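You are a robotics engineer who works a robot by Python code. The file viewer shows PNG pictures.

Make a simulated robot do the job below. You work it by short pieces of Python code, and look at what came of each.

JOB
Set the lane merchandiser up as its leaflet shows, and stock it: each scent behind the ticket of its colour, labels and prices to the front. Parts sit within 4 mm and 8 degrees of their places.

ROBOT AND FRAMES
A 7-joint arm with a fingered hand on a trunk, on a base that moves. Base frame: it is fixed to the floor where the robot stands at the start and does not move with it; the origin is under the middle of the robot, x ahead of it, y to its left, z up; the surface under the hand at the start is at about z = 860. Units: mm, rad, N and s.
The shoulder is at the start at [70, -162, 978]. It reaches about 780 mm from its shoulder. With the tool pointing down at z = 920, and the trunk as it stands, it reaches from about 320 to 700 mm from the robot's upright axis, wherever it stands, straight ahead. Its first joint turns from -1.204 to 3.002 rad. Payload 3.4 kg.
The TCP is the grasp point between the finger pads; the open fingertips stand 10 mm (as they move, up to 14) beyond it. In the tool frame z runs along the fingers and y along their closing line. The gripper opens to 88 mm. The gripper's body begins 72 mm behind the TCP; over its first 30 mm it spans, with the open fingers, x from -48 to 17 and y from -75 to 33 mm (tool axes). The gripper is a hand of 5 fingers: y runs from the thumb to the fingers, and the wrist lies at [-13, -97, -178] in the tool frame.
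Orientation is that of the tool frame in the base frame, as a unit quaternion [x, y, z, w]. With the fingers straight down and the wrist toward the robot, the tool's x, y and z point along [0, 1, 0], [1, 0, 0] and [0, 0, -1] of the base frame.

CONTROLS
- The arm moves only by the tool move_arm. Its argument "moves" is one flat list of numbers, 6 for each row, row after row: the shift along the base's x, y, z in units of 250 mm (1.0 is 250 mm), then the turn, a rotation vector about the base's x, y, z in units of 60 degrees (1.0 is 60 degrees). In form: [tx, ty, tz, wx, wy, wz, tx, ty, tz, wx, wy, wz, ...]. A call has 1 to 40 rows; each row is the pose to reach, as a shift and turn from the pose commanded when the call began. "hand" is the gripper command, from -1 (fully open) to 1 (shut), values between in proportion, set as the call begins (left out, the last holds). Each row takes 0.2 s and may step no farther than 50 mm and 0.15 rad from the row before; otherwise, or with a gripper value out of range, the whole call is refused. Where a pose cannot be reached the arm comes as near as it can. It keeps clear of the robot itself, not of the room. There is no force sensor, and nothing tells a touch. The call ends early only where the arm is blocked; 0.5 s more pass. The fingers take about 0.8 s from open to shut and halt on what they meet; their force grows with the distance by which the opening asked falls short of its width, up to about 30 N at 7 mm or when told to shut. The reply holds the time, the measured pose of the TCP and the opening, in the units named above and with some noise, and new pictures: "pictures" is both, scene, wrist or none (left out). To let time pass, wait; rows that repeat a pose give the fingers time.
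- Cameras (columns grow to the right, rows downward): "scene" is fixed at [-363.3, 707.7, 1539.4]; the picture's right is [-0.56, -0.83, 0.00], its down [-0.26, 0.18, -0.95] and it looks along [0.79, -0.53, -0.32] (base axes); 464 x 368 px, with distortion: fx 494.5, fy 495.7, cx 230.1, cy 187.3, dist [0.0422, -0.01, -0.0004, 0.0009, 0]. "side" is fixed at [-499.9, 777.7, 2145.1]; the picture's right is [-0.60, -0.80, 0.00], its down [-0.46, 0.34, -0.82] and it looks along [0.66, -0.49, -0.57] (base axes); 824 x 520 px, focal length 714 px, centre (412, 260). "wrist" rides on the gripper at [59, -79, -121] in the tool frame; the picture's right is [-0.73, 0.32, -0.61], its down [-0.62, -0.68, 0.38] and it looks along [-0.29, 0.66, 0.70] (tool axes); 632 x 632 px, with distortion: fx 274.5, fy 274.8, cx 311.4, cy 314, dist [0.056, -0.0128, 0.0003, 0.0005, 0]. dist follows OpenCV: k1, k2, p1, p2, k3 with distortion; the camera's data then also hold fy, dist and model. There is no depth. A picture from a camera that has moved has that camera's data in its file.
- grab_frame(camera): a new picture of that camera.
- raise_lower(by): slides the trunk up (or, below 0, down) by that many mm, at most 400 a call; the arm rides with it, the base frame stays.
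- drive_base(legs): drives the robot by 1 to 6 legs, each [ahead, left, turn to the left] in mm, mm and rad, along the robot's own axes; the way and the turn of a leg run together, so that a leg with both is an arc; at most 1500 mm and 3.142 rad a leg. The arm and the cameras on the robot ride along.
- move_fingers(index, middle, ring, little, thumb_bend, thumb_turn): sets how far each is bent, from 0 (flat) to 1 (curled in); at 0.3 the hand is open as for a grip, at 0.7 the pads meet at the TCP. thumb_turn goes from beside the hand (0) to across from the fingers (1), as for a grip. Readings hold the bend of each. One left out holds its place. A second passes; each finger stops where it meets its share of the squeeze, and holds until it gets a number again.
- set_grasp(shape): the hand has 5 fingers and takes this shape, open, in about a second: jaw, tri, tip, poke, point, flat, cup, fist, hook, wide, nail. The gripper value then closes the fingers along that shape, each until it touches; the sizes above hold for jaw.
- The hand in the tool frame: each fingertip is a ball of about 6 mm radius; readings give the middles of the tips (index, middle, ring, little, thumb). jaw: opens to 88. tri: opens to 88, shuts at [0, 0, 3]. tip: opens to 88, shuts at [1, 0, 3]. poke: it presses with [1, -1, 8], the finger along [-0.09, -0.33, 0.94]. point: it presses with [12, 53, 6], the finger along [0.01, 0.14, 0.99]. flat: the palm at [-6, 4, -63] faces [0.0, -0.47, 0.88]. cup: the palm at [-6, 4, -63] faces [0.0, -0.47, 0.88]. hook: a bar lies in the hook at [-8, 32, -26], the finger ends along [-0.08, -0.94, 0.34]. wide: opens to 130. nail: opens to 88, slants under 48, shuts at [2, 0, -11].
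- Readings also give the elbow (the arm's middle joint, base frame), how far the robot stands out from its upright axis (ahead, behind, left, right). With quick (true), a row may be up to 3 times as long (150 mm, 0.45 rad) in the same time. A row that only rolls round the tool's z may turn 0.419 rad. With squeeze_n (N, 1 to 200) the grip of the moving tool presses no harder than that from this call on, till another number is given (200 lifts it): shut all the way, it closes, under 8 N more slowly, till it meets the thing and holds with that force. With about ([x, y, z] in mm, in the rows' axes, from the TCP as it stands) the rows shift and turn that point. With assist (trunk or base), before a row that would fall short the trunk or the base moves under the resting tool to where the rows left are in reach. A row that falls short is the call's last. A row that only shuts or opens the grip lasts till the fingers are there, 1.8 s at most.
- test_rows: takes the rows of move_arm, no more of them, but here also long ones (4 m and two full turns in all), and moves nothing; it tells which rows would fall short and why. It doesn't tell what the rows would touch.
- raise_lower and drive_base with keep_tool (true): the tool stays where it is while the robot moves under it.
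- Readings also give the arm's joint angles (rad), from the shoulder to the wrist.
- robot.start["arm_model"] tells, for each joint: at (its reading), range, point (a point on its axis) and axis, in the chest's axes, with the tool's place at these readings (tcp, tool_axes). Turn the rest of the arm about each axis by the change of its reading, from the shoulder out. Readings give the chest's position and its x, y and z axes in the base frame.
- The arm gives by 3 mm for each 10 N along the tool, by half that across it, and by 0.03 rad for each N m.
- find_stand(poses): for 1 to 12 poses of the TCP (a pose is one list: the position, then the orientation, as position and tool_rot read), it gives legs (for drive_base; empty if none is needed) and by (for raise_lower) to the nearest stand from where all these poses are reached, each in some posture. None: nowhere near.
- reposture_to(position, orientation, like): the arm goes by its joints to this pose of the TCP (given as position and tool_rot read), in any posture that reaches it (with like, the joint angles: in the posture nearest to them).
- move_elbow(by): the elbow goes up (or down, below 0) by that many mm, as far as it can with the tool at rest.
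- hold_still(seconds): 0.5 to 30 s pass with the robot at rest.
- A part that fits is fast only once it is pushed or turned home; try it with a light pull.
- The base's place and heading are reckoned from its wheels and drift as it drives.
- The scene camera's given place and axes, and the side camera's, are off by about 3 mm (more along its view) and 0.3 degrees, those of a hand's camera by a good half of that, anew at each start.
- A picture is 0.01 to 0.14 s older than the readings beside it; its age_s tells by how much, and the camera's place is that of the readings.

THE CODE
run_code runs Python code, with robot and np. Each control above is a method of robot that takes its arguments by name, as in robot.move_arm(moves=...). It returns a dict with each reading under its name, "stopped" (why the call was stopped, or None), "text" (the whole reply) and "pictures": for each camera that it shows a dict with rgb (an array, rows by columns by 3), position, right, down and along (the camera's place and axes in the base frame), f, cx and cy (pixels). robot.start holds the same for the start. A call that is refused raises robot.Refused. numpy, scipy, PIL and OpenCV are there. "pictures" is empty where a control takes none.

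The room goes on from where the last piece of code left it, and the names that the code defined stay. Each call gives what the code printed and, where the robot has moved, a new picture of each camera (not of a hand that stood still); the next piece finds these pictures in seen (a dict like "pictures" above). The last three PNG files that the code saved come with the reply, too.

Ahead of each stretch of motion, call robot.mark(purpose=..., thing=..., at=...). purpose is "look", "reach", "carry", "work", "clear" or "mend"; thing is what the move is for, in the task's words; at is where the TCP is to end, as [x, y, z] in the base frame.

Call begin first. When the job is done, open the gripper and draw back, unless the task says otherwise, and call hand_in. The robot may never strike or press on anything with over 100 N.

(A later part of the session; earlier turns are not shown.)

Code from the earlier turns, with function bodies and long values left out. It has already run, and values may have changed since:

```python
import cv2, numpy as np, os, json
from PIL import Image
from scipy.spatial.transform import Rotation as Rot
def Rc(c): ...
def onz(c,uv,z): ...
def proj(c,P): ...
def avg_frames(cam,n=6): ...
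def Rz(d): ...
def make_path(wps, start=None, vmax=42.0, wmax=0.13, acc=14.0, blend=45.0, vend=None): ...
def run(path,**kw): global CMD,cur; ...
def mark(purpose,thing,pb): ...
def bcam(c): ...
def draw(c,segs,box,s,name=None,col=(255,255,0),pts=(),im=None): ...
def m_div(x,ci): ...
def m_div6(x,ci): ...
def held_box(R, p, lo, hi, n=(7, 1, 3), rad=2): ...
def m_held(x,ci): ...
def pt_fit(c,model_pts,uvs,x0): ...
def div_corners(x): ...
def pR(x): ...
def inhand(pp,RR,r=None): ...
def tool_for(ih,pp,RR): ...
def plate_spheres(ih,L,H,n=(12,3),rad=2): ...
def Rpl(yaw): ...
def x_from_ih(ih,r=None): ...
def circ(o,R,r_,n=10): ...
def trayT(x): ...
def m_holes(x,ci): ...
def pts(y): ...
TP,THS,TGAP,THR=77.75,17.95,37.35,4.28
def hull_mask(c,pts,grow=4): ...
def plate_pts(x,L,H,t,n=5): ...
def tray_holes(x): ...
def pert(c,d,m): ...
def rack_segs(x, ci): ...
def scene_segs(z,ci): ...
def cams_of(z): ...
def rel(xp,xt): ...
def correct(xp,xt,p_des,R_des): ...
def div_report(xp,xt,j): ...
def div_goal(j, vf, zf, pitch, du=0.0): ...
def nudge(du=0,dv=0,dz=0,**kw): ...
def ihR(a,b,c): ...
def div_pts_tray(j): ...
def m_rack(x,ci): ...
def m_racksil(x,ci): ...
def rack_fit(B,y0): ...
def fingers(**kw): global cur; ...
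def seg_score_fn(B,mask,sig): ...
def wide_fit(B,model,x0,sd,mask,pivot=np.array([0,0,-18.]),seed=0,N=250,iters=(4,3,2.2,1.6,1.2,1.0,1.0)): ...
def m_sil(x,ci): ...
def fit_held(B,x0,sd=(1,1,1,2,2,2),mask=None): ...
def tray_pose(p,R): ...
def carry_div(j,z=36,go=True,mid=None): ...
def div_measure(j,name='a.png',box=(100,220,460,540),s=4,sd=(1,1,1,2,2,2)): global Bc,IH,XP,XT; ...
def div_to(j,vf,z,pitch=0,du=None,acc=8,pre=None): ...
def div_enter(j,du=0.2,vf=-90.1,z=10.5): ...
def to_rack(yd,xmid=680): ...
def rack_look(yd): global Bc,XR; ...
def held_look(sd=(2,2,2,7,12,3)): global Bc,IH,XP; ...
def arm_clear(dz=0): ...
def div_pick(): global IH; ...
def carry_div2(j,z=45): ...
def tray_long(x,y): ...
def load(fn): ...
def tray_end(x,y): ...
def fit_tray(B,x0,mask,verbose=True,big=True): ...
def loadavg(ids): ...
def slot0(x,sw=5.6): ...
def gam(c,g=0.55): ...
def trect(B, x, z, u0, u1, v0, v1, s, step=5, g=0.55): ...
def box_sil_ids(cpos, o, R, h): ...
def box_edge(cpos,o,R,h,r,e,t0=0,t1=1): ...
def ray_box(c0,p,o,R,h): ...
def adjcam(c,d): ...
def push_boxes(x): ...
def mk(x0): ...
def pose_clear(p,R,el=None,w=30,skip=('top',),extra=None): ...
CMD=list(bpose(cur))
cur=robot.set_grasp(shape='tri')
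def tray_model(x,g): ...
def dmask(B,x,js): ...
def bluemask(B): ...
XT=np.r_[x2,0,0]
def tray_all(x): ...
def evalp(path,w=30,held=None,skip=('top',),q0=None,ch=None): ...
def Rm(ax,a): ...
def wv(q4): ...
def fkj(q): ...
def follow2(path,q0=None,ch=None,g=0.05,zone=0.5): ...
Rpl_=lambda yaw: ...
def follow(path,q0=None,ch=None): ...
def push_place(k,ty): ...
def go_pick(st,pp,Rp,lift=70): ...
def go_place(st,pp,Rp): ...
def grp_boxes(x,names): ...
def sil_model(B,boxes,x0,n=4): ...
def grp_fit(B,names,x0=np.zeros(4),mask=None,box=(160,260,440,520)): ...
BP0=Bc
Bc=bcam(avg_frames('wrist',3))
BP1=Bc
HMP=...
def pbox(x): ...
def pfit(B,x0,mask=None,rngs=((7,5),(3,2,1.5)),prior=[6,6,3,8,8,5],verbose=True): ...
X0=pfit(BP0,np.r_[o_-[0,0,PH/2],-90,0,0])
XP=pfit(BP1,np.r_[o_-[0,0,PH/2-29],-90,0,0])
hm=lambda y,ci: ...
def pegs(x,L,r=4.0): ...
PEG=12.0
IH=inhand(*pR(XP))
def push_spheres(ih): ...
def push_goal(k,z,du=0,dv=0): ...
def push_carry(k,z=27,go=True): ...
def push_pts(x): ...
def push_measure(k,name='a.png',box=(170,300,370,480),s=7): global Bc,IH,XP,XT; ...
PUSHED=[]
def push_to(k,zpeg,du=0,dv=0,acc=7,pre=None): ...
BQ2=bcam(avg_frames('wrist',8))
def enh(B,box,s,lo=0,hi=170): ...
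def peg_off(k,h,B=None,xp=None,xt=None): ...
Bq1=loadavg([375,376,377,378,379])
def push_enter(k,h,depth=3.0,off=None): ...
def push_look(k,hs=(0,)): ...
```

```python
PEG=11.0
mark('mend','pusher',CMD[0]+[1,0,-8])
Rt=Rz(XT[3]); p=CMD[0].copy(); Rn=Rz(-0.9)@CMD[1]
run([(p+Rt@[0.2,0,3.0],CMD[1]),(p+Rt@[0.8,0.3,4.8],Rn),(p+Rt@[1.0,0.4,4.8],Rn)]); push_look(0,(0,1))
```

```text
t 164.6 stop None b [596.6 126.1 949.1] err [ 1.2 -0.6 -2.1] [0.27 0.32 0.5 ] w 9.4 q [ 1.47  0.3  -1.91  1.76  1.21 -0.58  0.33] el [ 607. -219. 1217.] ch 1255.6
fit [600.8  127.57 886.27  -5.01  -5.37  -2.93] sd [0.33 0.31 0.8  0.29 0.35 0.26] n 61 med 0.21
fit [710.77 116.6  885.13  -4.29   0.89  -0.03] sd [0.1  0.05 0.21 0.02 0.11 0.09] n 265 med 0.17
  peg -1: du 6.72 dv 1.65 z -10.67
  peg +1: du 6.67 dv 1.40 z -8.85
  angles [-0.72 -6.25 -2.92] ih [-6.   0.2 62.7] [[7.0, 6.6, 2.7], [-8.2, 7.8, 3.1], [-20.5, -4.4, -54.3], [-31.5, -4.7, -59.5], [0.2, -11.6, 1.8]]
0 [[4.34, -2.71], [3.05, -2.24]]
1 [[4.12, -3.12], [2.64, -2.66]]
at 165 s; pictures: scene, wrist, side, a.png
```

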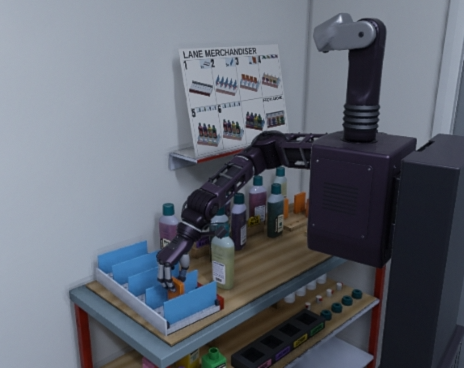

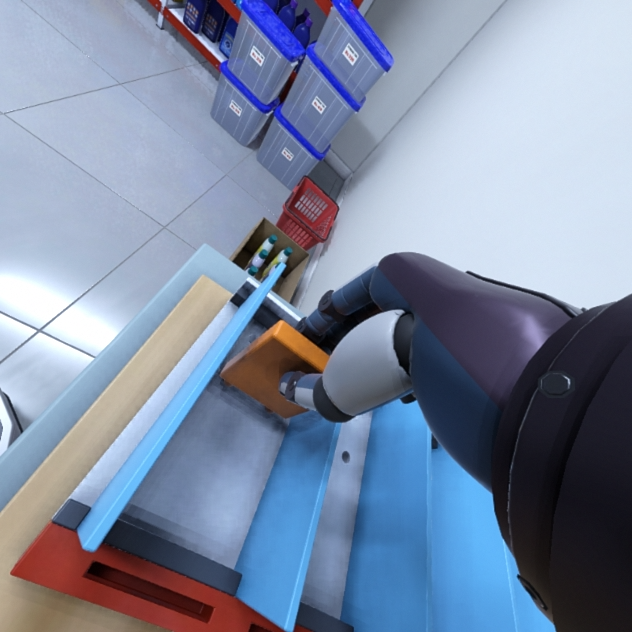

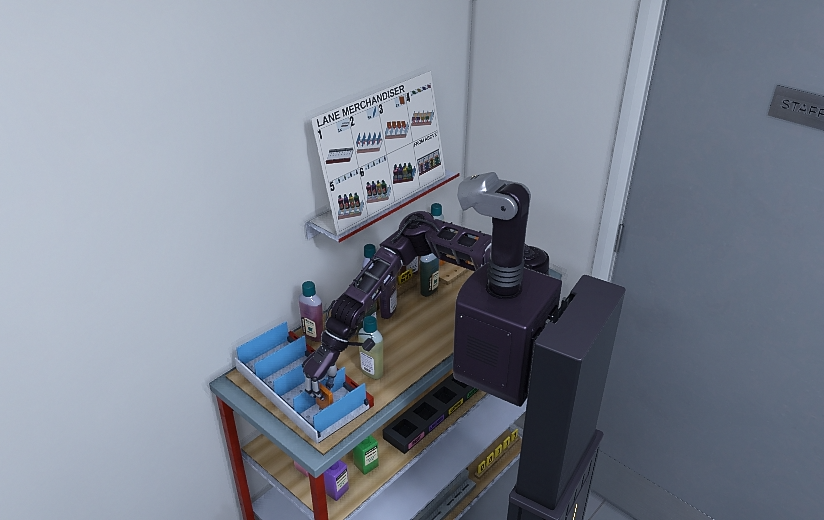

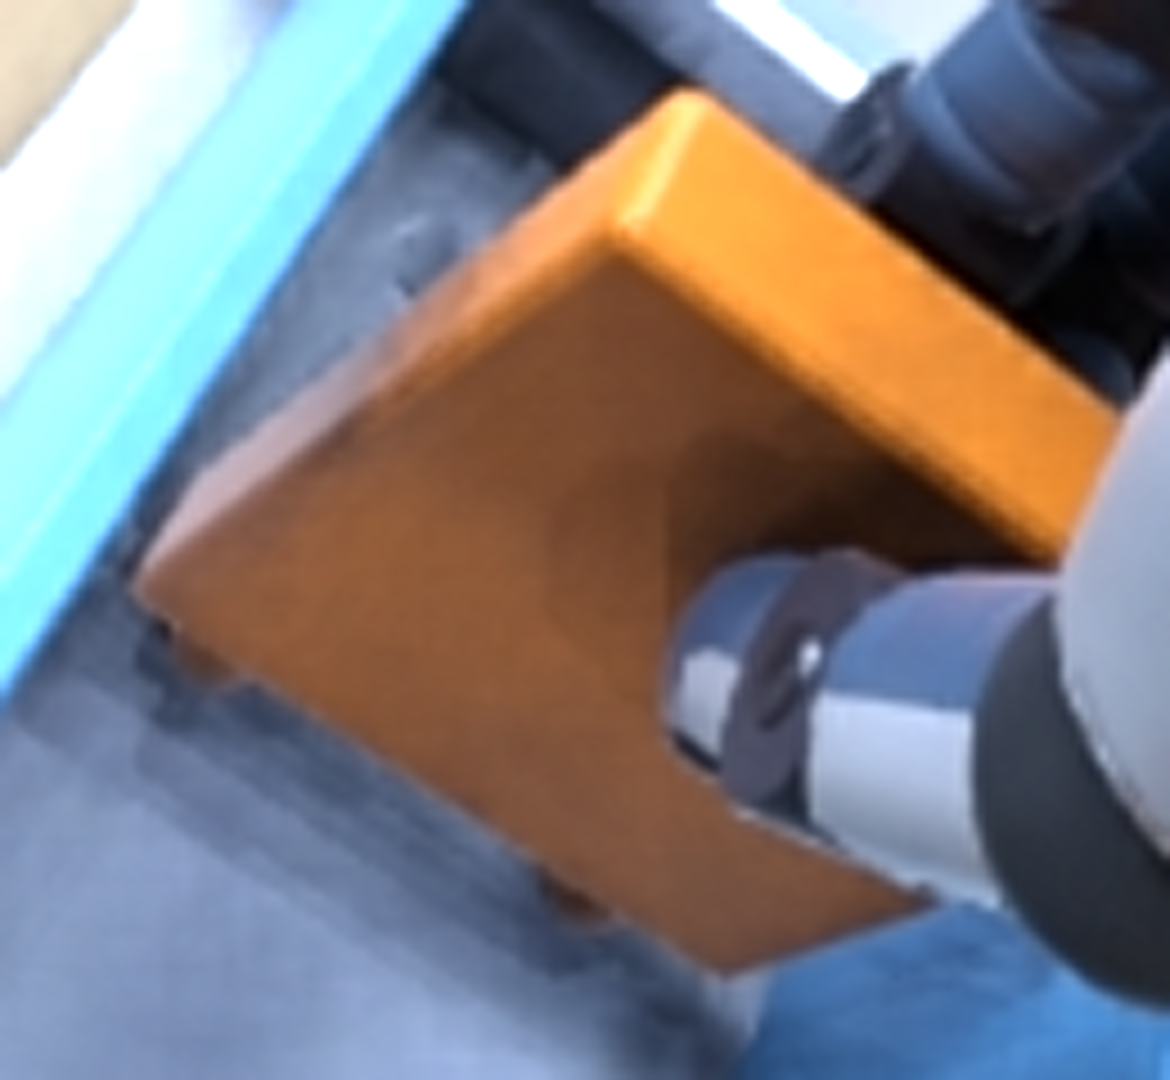

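```python
def to_cam(B,x):
    p,R=pR(x); C=Rc(B); return C@(p-B['position']),C@R
def from_cam(B,pc):
    C=Rc(B); U,_,Vt=np.linalg.svd(C.T@pc[1]); return np.r_[B['position']+C.T@pc[0],Rot.from_matrix(U@Vt).as_euler('ZXY',degrees=True)]
PC=to_cam(BQ2,[594.86,124.42,903.08,-4.86,-2.36,0.87])
def push_measure(k,name='a.png',box=(170,300,370,480),s=7,wide=False):
    global XT,XP,IH,Bc,PC
    Bc=bcam(avg_frames('wrist',5)); XP=pfit(Bc,from_cam(Bc,PC),rngs=((5,3),(2,1.5)) if wide else ((2.5,2),(1.5,1.5))); IH=inhand(*pR(XP)); PC=to_cam(Bc,XP)
    m=HMP|hull_mask(Bc,push_pts(XP),2)|bluemask(Bc)
    for xq in PUSHED: m|=hull_mask(Bc,[trayT(XT)[0](*q) for q in push_pts(xq)],4)
    XT=fit_tray(Bc,XT,m); p,R=rel(XP,XT)
    for sg in(-1,1):
        t=p+R@[sg*THS,0,-PEG]; print('  peg %+d: du %.2f dv %.2f z %.2f'%(sg,t[0]-(k-1.5)*TP-sg*THS,t[1],t[2]))
    print('  angles',Rot.from_matrix(R).as_euler('ZXY',degrees=True).round(2),'ih',IH[0].round(1),'pinch cam',(PC[0]+PC[1]@[0,0,55]).round(1),cur['fingertips'])
    f,o,Rt=trayT(XT); im=draw(gam(Bc,.8),sil_model(Bc,pbox,XP,1)(XP)+tray_all(XT),box,s)
    draw(Bc,pegs(XP,PEG,3.5),box,s,name,col=(0,255,0),im=im)
push_measure(0,name='b.png',box=(0,240,460,632),s=3)
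for h in(0,1): print(h,peg_off(0,h).round(2).tolist())
```

```text
fit [594.86 124.07 895.89  -3.53  -1.17  -0.  ] sd [0.12 0.16 0.41 0.2  0.16 0.1 ] n 74 med 0.07
fit [710.75 116.62 885.24  -4.28   0.83  -0.07] sd [0.11 0.05 0.21 0.02 0.12 0.1 ] n 273 med 0.19
  peg -1: du 0.51 dv -1.69 z -0.15
  peg +1: du 0.51 dv -1.22 z -0.21
  angles [ 0.75 -2.    0.08] ih [-0.  -3.5 53.2] pinch cam [ -4.7  28.8 151.8] [[7.0, 6.6, 2.7], [-8.2, 7.8, 3.1], [-20.5, -4.4, -54.3], [-31.5, -4.7, -59.5], [0.2, -11.6, 1.8]]
0 [[0.47, -1.76], [0.42, -1.31]]
1 [[0.27, -2.18], [0.02, -1.73]]
at 165 s; pictures: b.png
```

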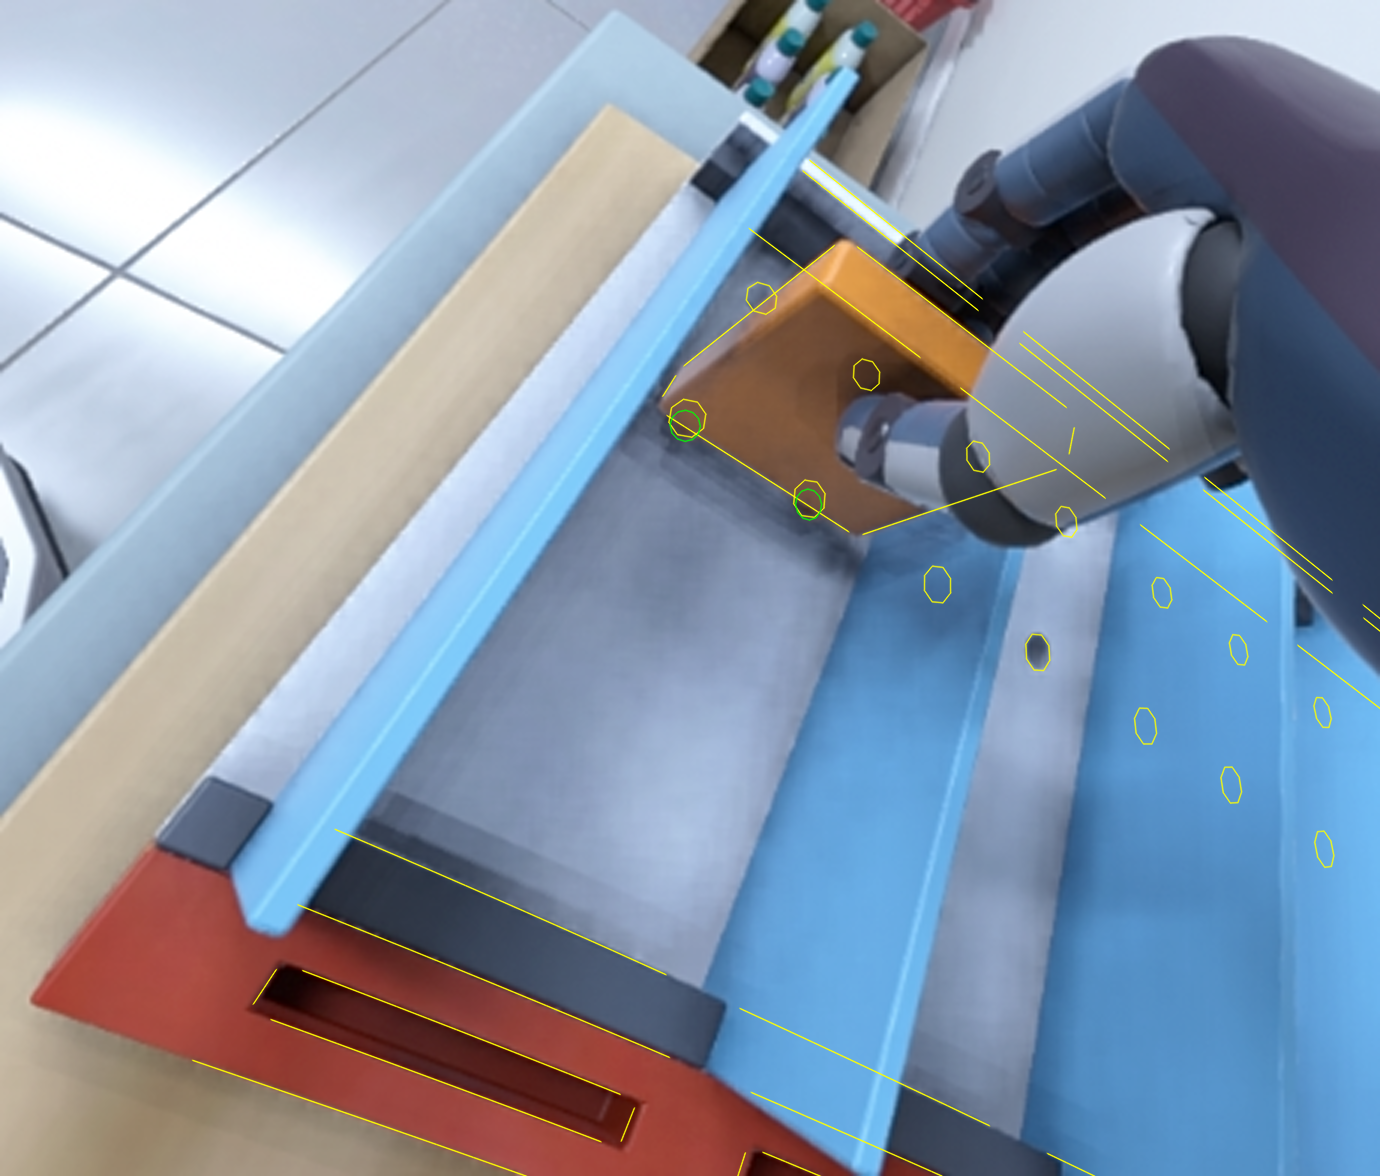

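```python
Rt=Rz(XT[3]); p=CMD[0].copy(); Rn=Rz(-0.5)@CMD[1]
run([(p+Rt@[0,0.6,1.2],Rn),(p+Rt@[-0.3,1.6,1.2],Rn)]); push_look(0,(0,1,2))
```

```text
t 165.3 stop None b [595.5 130.  950.8] err [ 0.2  1.7 -1.6] [0.11 0.12 0.19] w 9.4 q [ 1.47  0.29 -1.9   1.77  1.19 -0.59  0.37] el [ 606. -217. 1217.] ch 1255.7
fit [595.37 128.03 897.72  -4.71  -1.24  -0.1 ] sd [0.14 0.19 0.44 0.26 0.16 0.1 ] n 74 med 0.06
fit [711.54 117.29 885.15  -4.4    0.92   0.03] sd [0.1  0.07 0.22 0.03 0.11 0.1 ] n 256 med 0.15
  peg -1: du -0.01 dv 1.67 z 1.44
  peg +1: du -0.01 dv 1.48 z 1.53
  angles [-0.31 -2.16 -0.14] ih [-1.5 -3.2 53. ] pinch cam [ -4.8  28.9 152.4] [[7.0, 6.6, 2.7], [-8.2, 7.8, 3.1], [-20.5, -4.4, -54.3], [-31.5, -4.7, -59.5], [0.2, -11.6, 1.8]]
0 [[0.3, 2.28], [0.62, 2.12]]
1 [[0.09, 1.86], [0.21, 1.71]]
2 [[-0.12, 1.45], [-0.19, 1.3]]
at 165 s; pictures: scene, wrist, side, a.png
```

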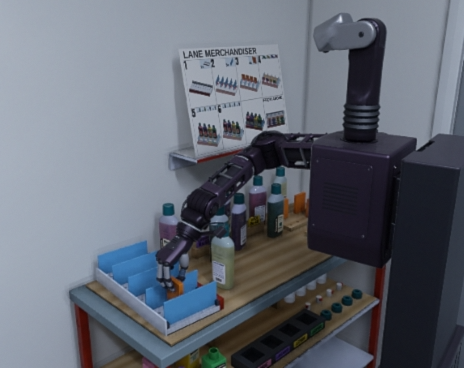

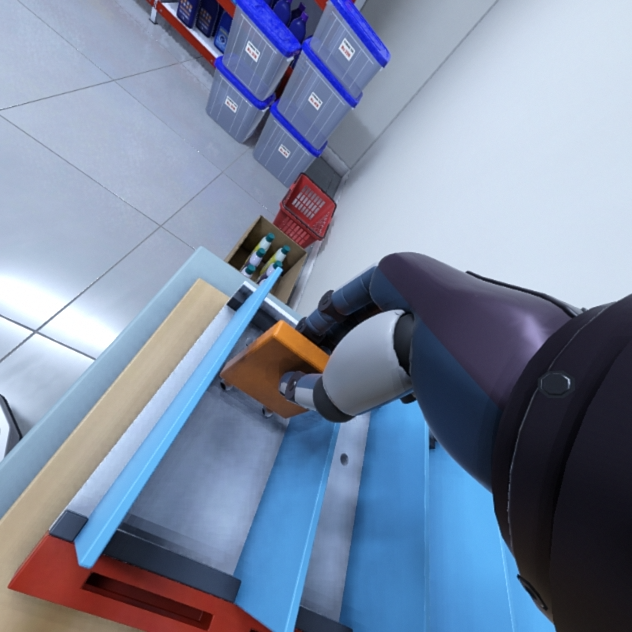

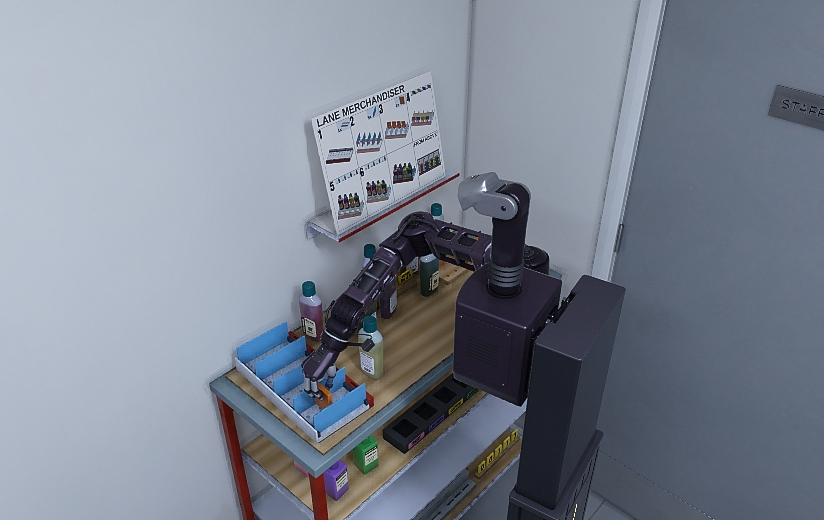

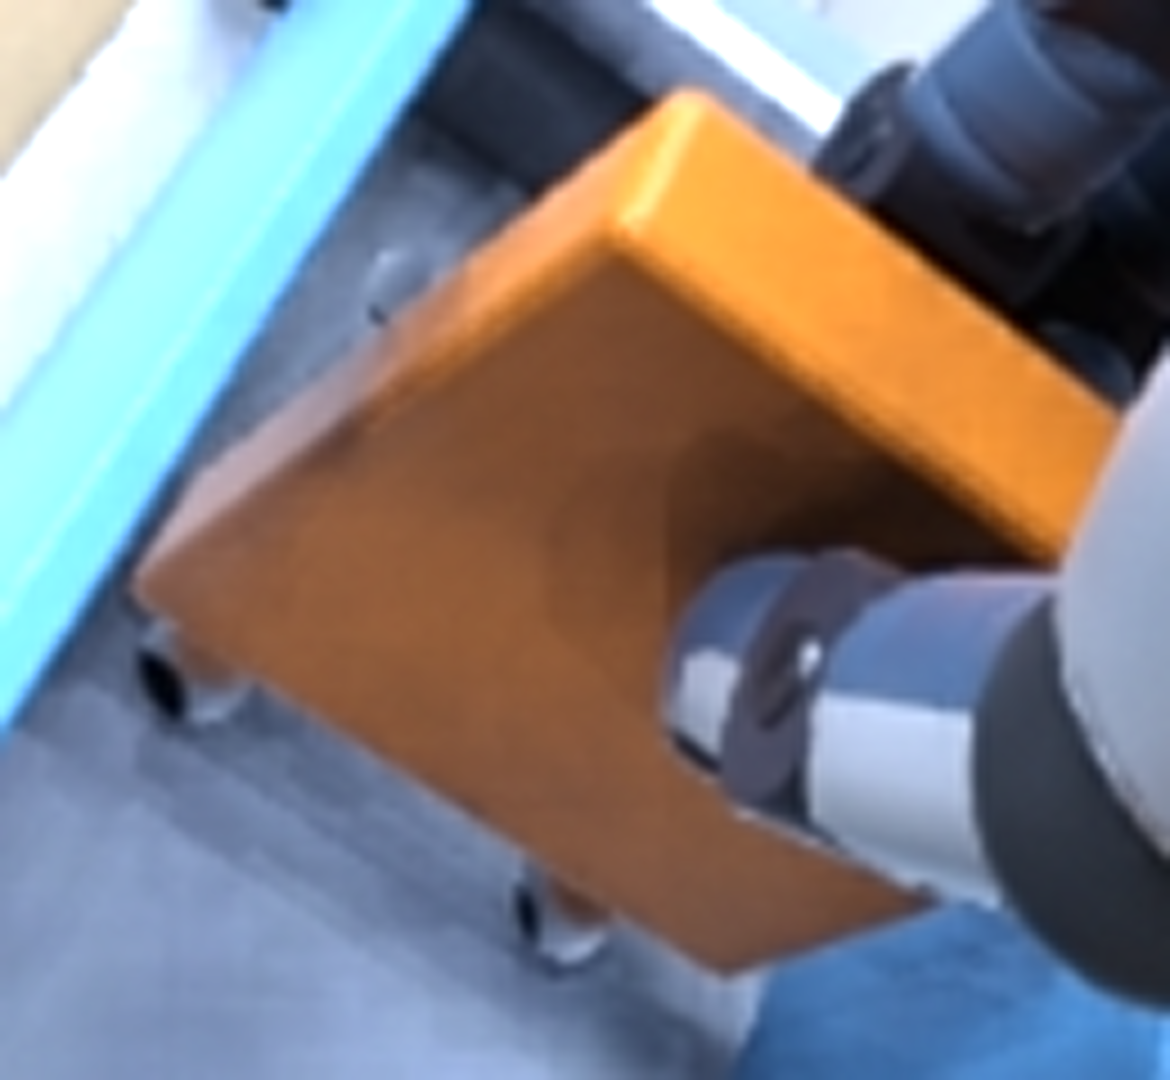

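```python
Rt=Rz(XT[3]); p=CMD[0].copy(); Rn=Rz(0.15)@CMD[1]
run([(p+Rt@[0,-1.4,-0.3],Rn),(p+Rt@[0,-1.4,-1.3],Rn)]); push_look(0,(0,1))
```

```text
t 166.0 stop None b [596.6 127.9 951.4] err [1.4 1.  0.3] [0.11 0.12 0.04] w 9.4 q [ 1.47  0.29 -1.9   1.76  1.19 -0.59  0.36] el [ 606. -222. 1212.] ch 1255.7
fit [595.85 126.82 896.27  -4.63  -1.18  -0.02] sd [0.14 0.19 0.44 0.27 0.16 0.1 ] n 71 med 0.06
fit [711.09 117.57 884.17  -4.42   0.94   0.06] sd [0.12 0.06 0.24 0.03 0.11 0.11] n 259 med 0.13
  peg -1: du 1.02 dv 0.20 z 0.96
  peg +1: du 1.02 dv 0.07 z 1.01
  angles [-0.21 -2.11 -0.09] ih [-0.8 -2.5 55.1] pinch cam [ -4.7  28.8 152. ] [[7.0, 6.6, 2.7], [-8.2, 7.8, 3.1], [-20.5, -4.4, -54.3], [-31.5, -4.7, -59.5], [0.2, -11.6, 1.8]]
0 [[1.22, 0.6], [1.43, 0.49]]
1 [[1.01, 0.18], [1.02, 0.07]]
at 166 s; pictures: scene, wrist, side, a.png
```

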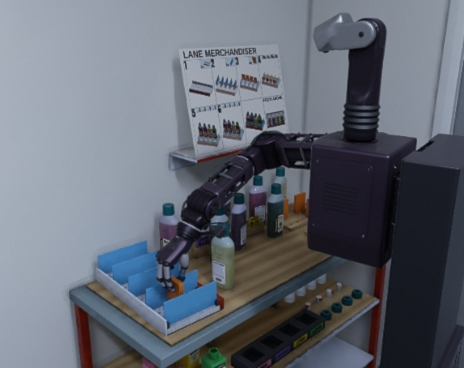

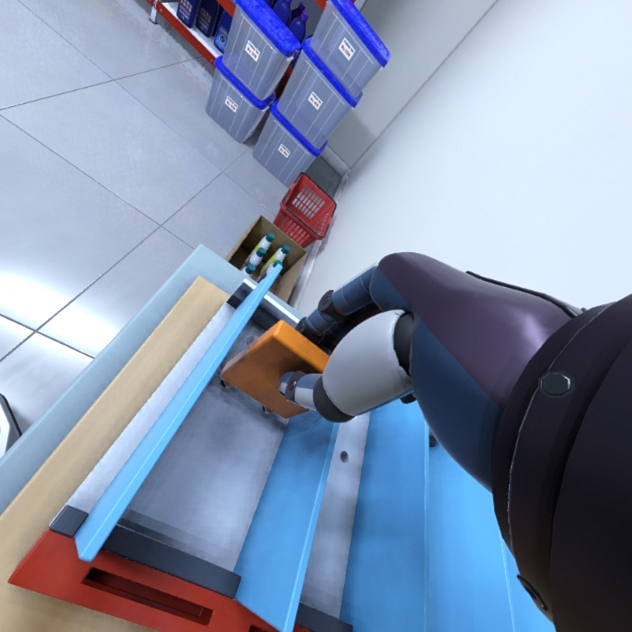

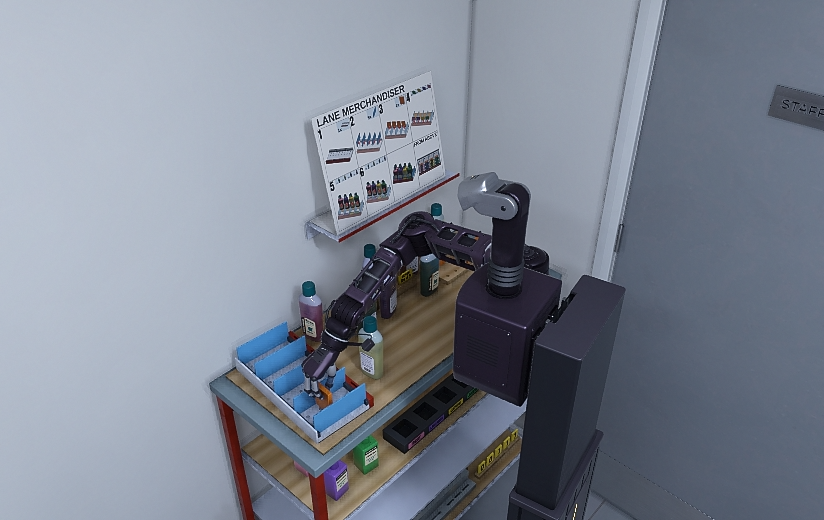

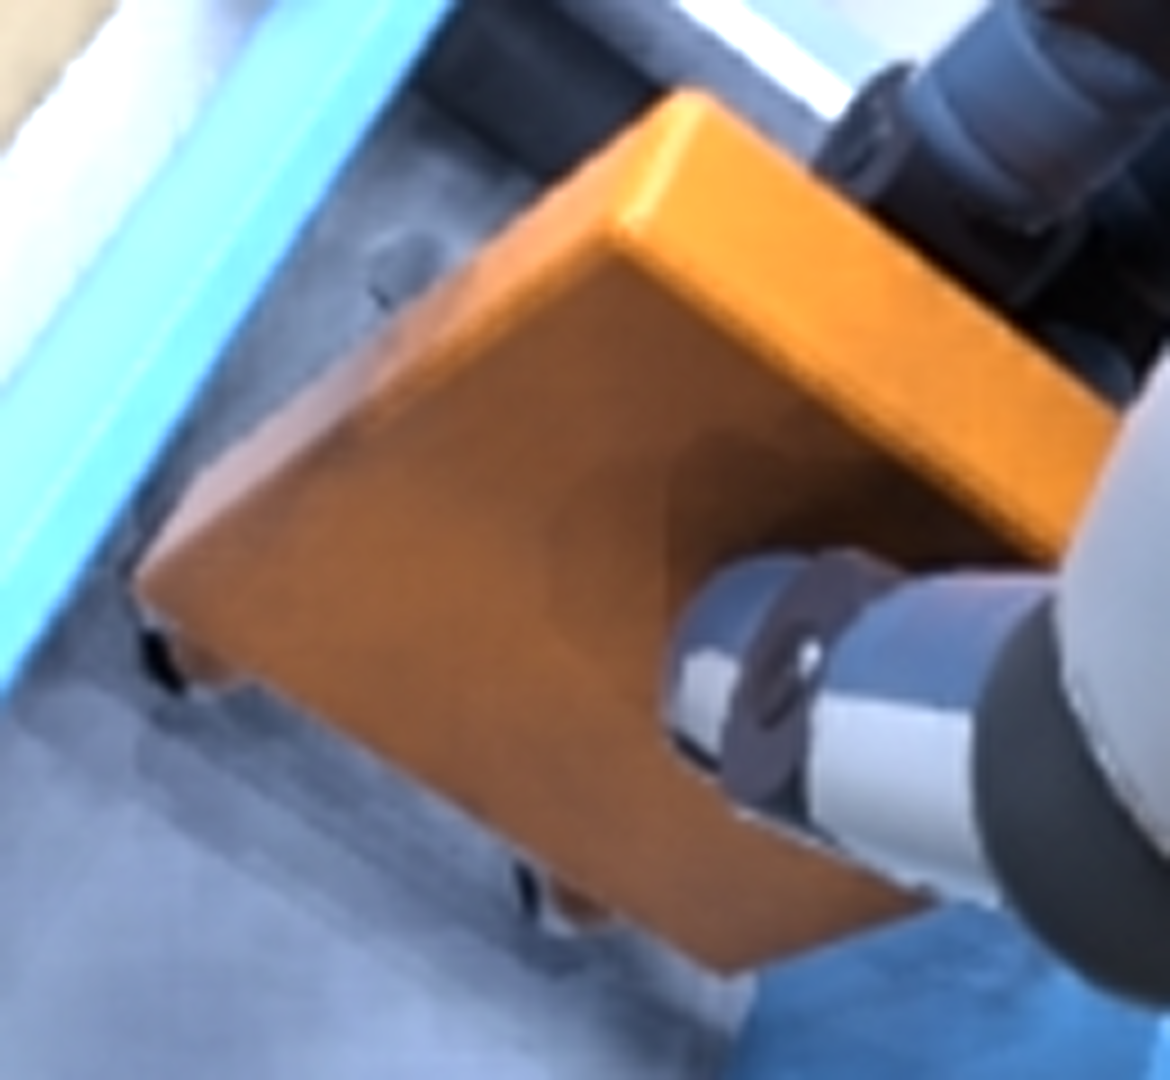

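```python
mark('carry','pusher',CMD[0]+[0,0,-12])
Rt=Rz(XT[3]); p=CMD[0].copy(); Rn=CMD[1]
run([(p+Rt@[-0.8,0,-0.5],Rn),(p+Rt@[-0.8,0,-2.2],Rn),(p+Rt@[-0.8,0,-4.5],Rn)]); push_look(0,())
```

```text
t 166.9 stop None b [596.8 128.2 947.2] err [2.5 1.2 0.6] [0.11 0.12 0.04] w 9.4 q [ 1.46  0.29 -1.9   1.76  1.18 -0.59  0.36] el [ 606. -219. 1215.] ch 1255.7
fit [596.18 126.91 893.    -4.78  -1.44   0.02] sd [0.15 0.17 0.42 0.21 0.16 0.11] n 71 med 0.07
fit [712.36 117.45 886.27  -4.37   0.78  -0.03] sd [0.09 0.07 0.25 0.03 0.1  0.11] n 268 med 0.15
  peg -1: du 0.05 dv 0.37 z -4.19
  peg +1: du 0.05 dv 0.11 z -4.22
  angles [-0.41 -2.22  0.05] ih [-0.9 -2.6 54.1] pinch cam [ -5.   29.  153.1] [[7.0, 6.6, 2.7], [-8.2, 7.8, 3.1], [-20.5, -4.4, -54.3], [-31.5, -4.7, -59.5], [0.2, -11.6, 1.8]]
at 167 s; pictures: scene, wrist, side, a.png
```

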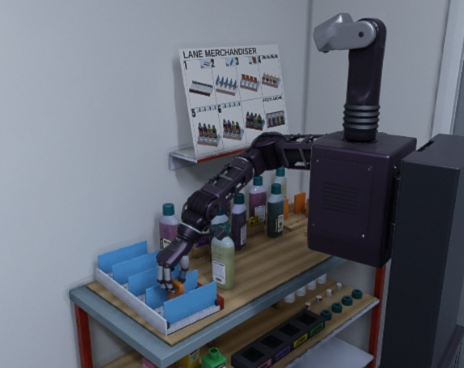

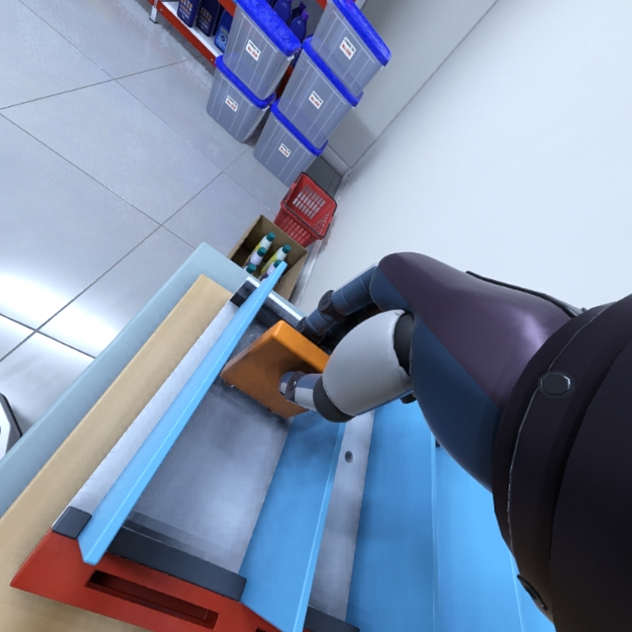

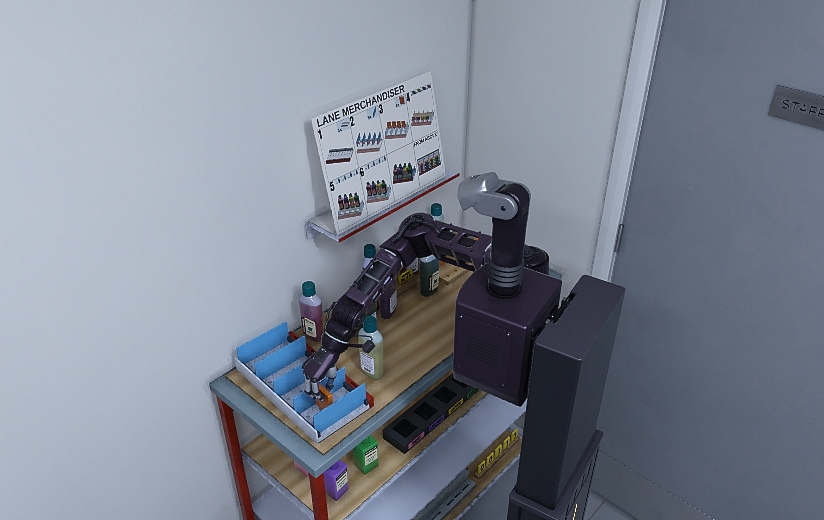

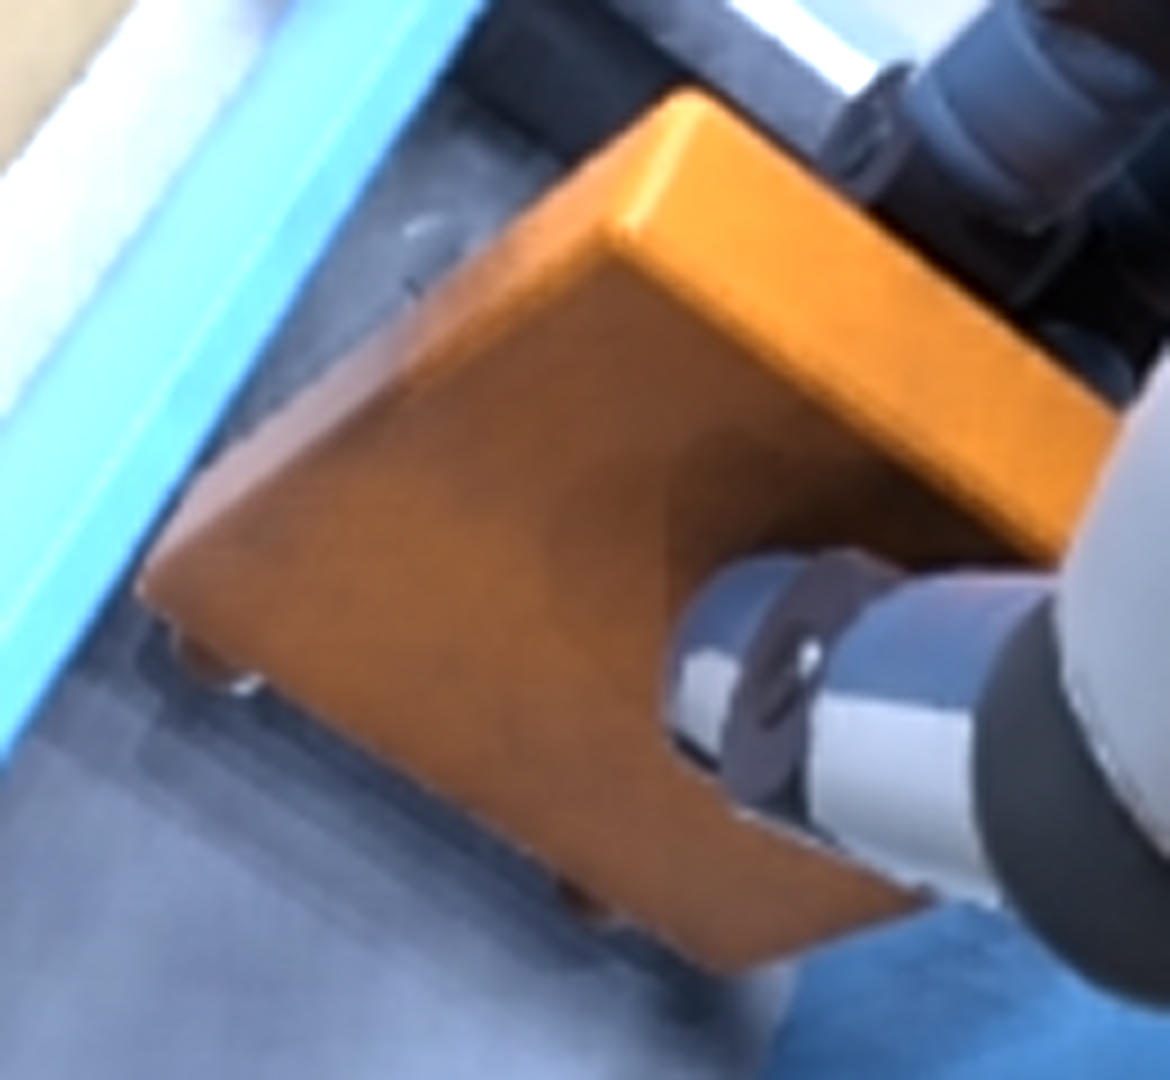

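```python
mark('work','pusher',CMD[0]+[0,0,-9])
nudge(dv=-0.8,dz=-9.5,acc=3); push_look(0,())
```

```text
t 168.1 stop None b [595.1 127.4 937.9] err [0.8 1.1 0.8] [0.11 0.12 0.04] w 8.3 q [ 1.46  0.28 -1.93  1.75  1.17 -0.56  0.38] el [ 603. -215. 1209.] ch 1253.1
fit [595.23 126.61 883.87  -4.06  -0.62   0.08] sd [0.2  0.19 0.48 0.2  0.18 0.15] n 70 med 0.07
fit [711.79 117.53 884.8   -4.27   0.88  -0.  ] sd [0.08 0.09 0.33 0.04 0.11 0.14] n 227 med 0.17
  peg -1: du -0.30 dv 0.01 z -11.91
  peg +1: du -0.30 dv 0.14 z -11.96
  angles [ 0.21 -1.5   0.09] ih [-1.7 -2.1 54. ] pinch cam [ -4.5  29.3 152.2] [[6.4, 6.3, 3.3], [-8.2, 7.8, 3.1], [-20.5, -4.4, -54.3], [-31.5, -4.7, -59.5], [-0.4, -13.5, 2.2]]
at 168 s; pictures: scene, wrist, side, a.png
```

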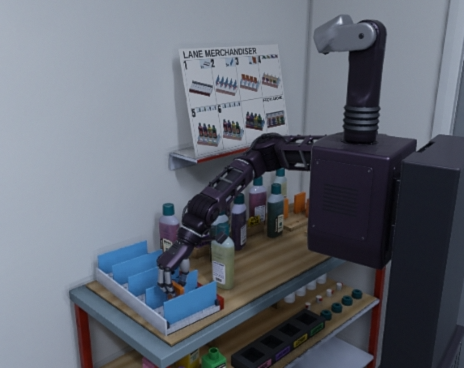

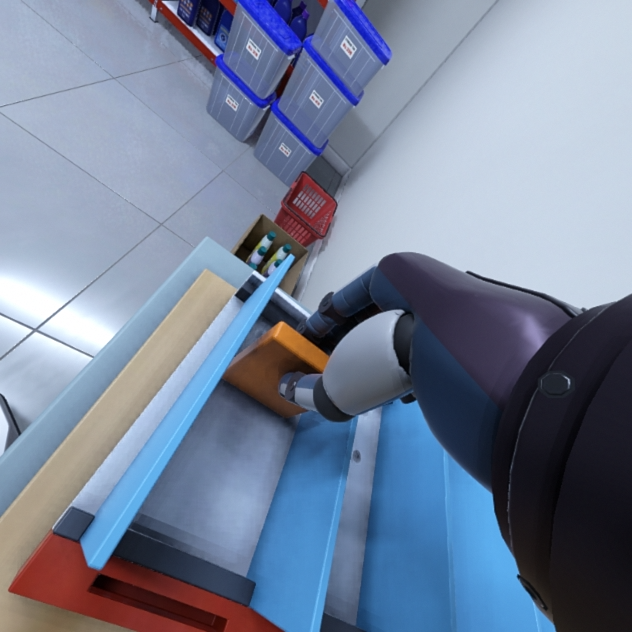

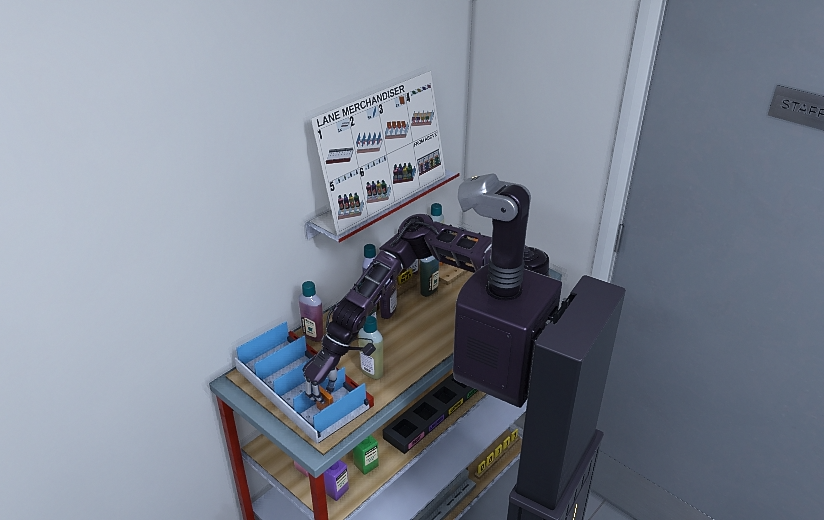

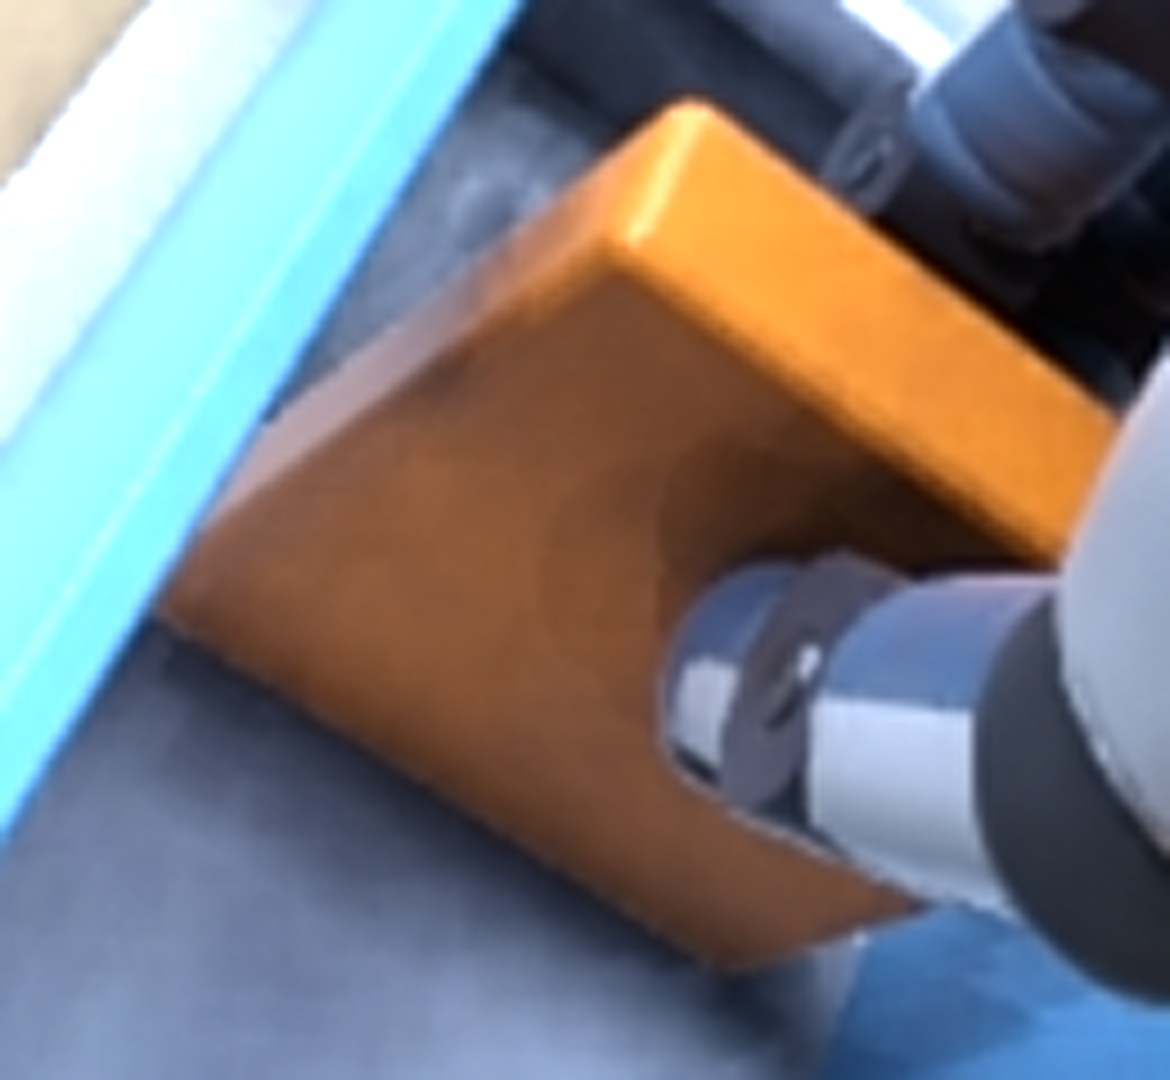

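```python
nudge(dz=-3.5,acc=3); push_measure(0,name=None); z_press=rel(XP,XT)[0][2]
nudge(dz=8.5,acc=3); push_look(0,())
```

```text
t 168.8 stop None b [594.7 127.9 937.5] err [0.4 1.5 3.9] [0.34 0.09 0.04] w 8.4 q [ 1.46  0.28 -1.93  1.75  1.17 -0.56  0.38] el [ 603. -218. 1209.] ch 1252.3
fit [595.73 126.39 883.58  -4.12  -0.6    0.08] sd [0.19 0.18 0.45 0.19 0.18 0.14] n 69 med 0.07
fit [712.36 117.23 884.34  -4.32   0.96  -0.02] sd [0.1  0.1  0.35 0.05 0.12 0.15] n 227 med 0.19
  peg -1: du -0.38 dv -0.03 z -11.69
  peg +1: du -0.38 dv 0.09 z -11.75
  angles [ 0.2  -1.56  0.1 ] ih [-2.6 -2.9 53.8] pinch cam [ -4.1  29.2 151.7] [[5.2, 5.6, 2.7], [-8.2, 7.8, 3.1], [-20.5, -4.4, -54.3], [-31.5, -4.7, -59.5], [-0.4, -13.5, 2.2]]
t 169.9 stop None b [595.8 127.7 939.8] err [ 1.5  1.4 -2.3] [ 0.15  0.35 -0.07] w 8.0 q [ 1.47  0.28 -1.92  1.76  1.18 -0.57  0.38] el [ 605. -219. 1212.] ch 1252.7
fit [596.94 127.72 886.43  -3.68  -0.44  -0.32] sd [0.15 0.18 0.46 0.21 0.16 0.11] n 73 med 0.08
fit [714.26 118.29 883.72  -4.47   0.89   0.64] sd [0.15 0.07 0.4  0.03 0.11 0.17] n 242 med 0.16
  peg -1: du -0.90 dv -0.20 z -9.91
  peg +1: du -0.91 dv 0.30 z -9.31
  angles [ 0.77 -1.34 -0.95] ih [-2.8 -1.1 53.3] pinch cam [ -4.9  29.6 152.4] [[5.7, 6.9, 2.6], [-8.2, 7.8, 3.1], [-20.5, -4.4, -54.3], [-31.5, -4.7, -59.5], [-0.4, -13.5, 2.2]]
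at 170 s; pictures: scene, wrist, side, a.png
```

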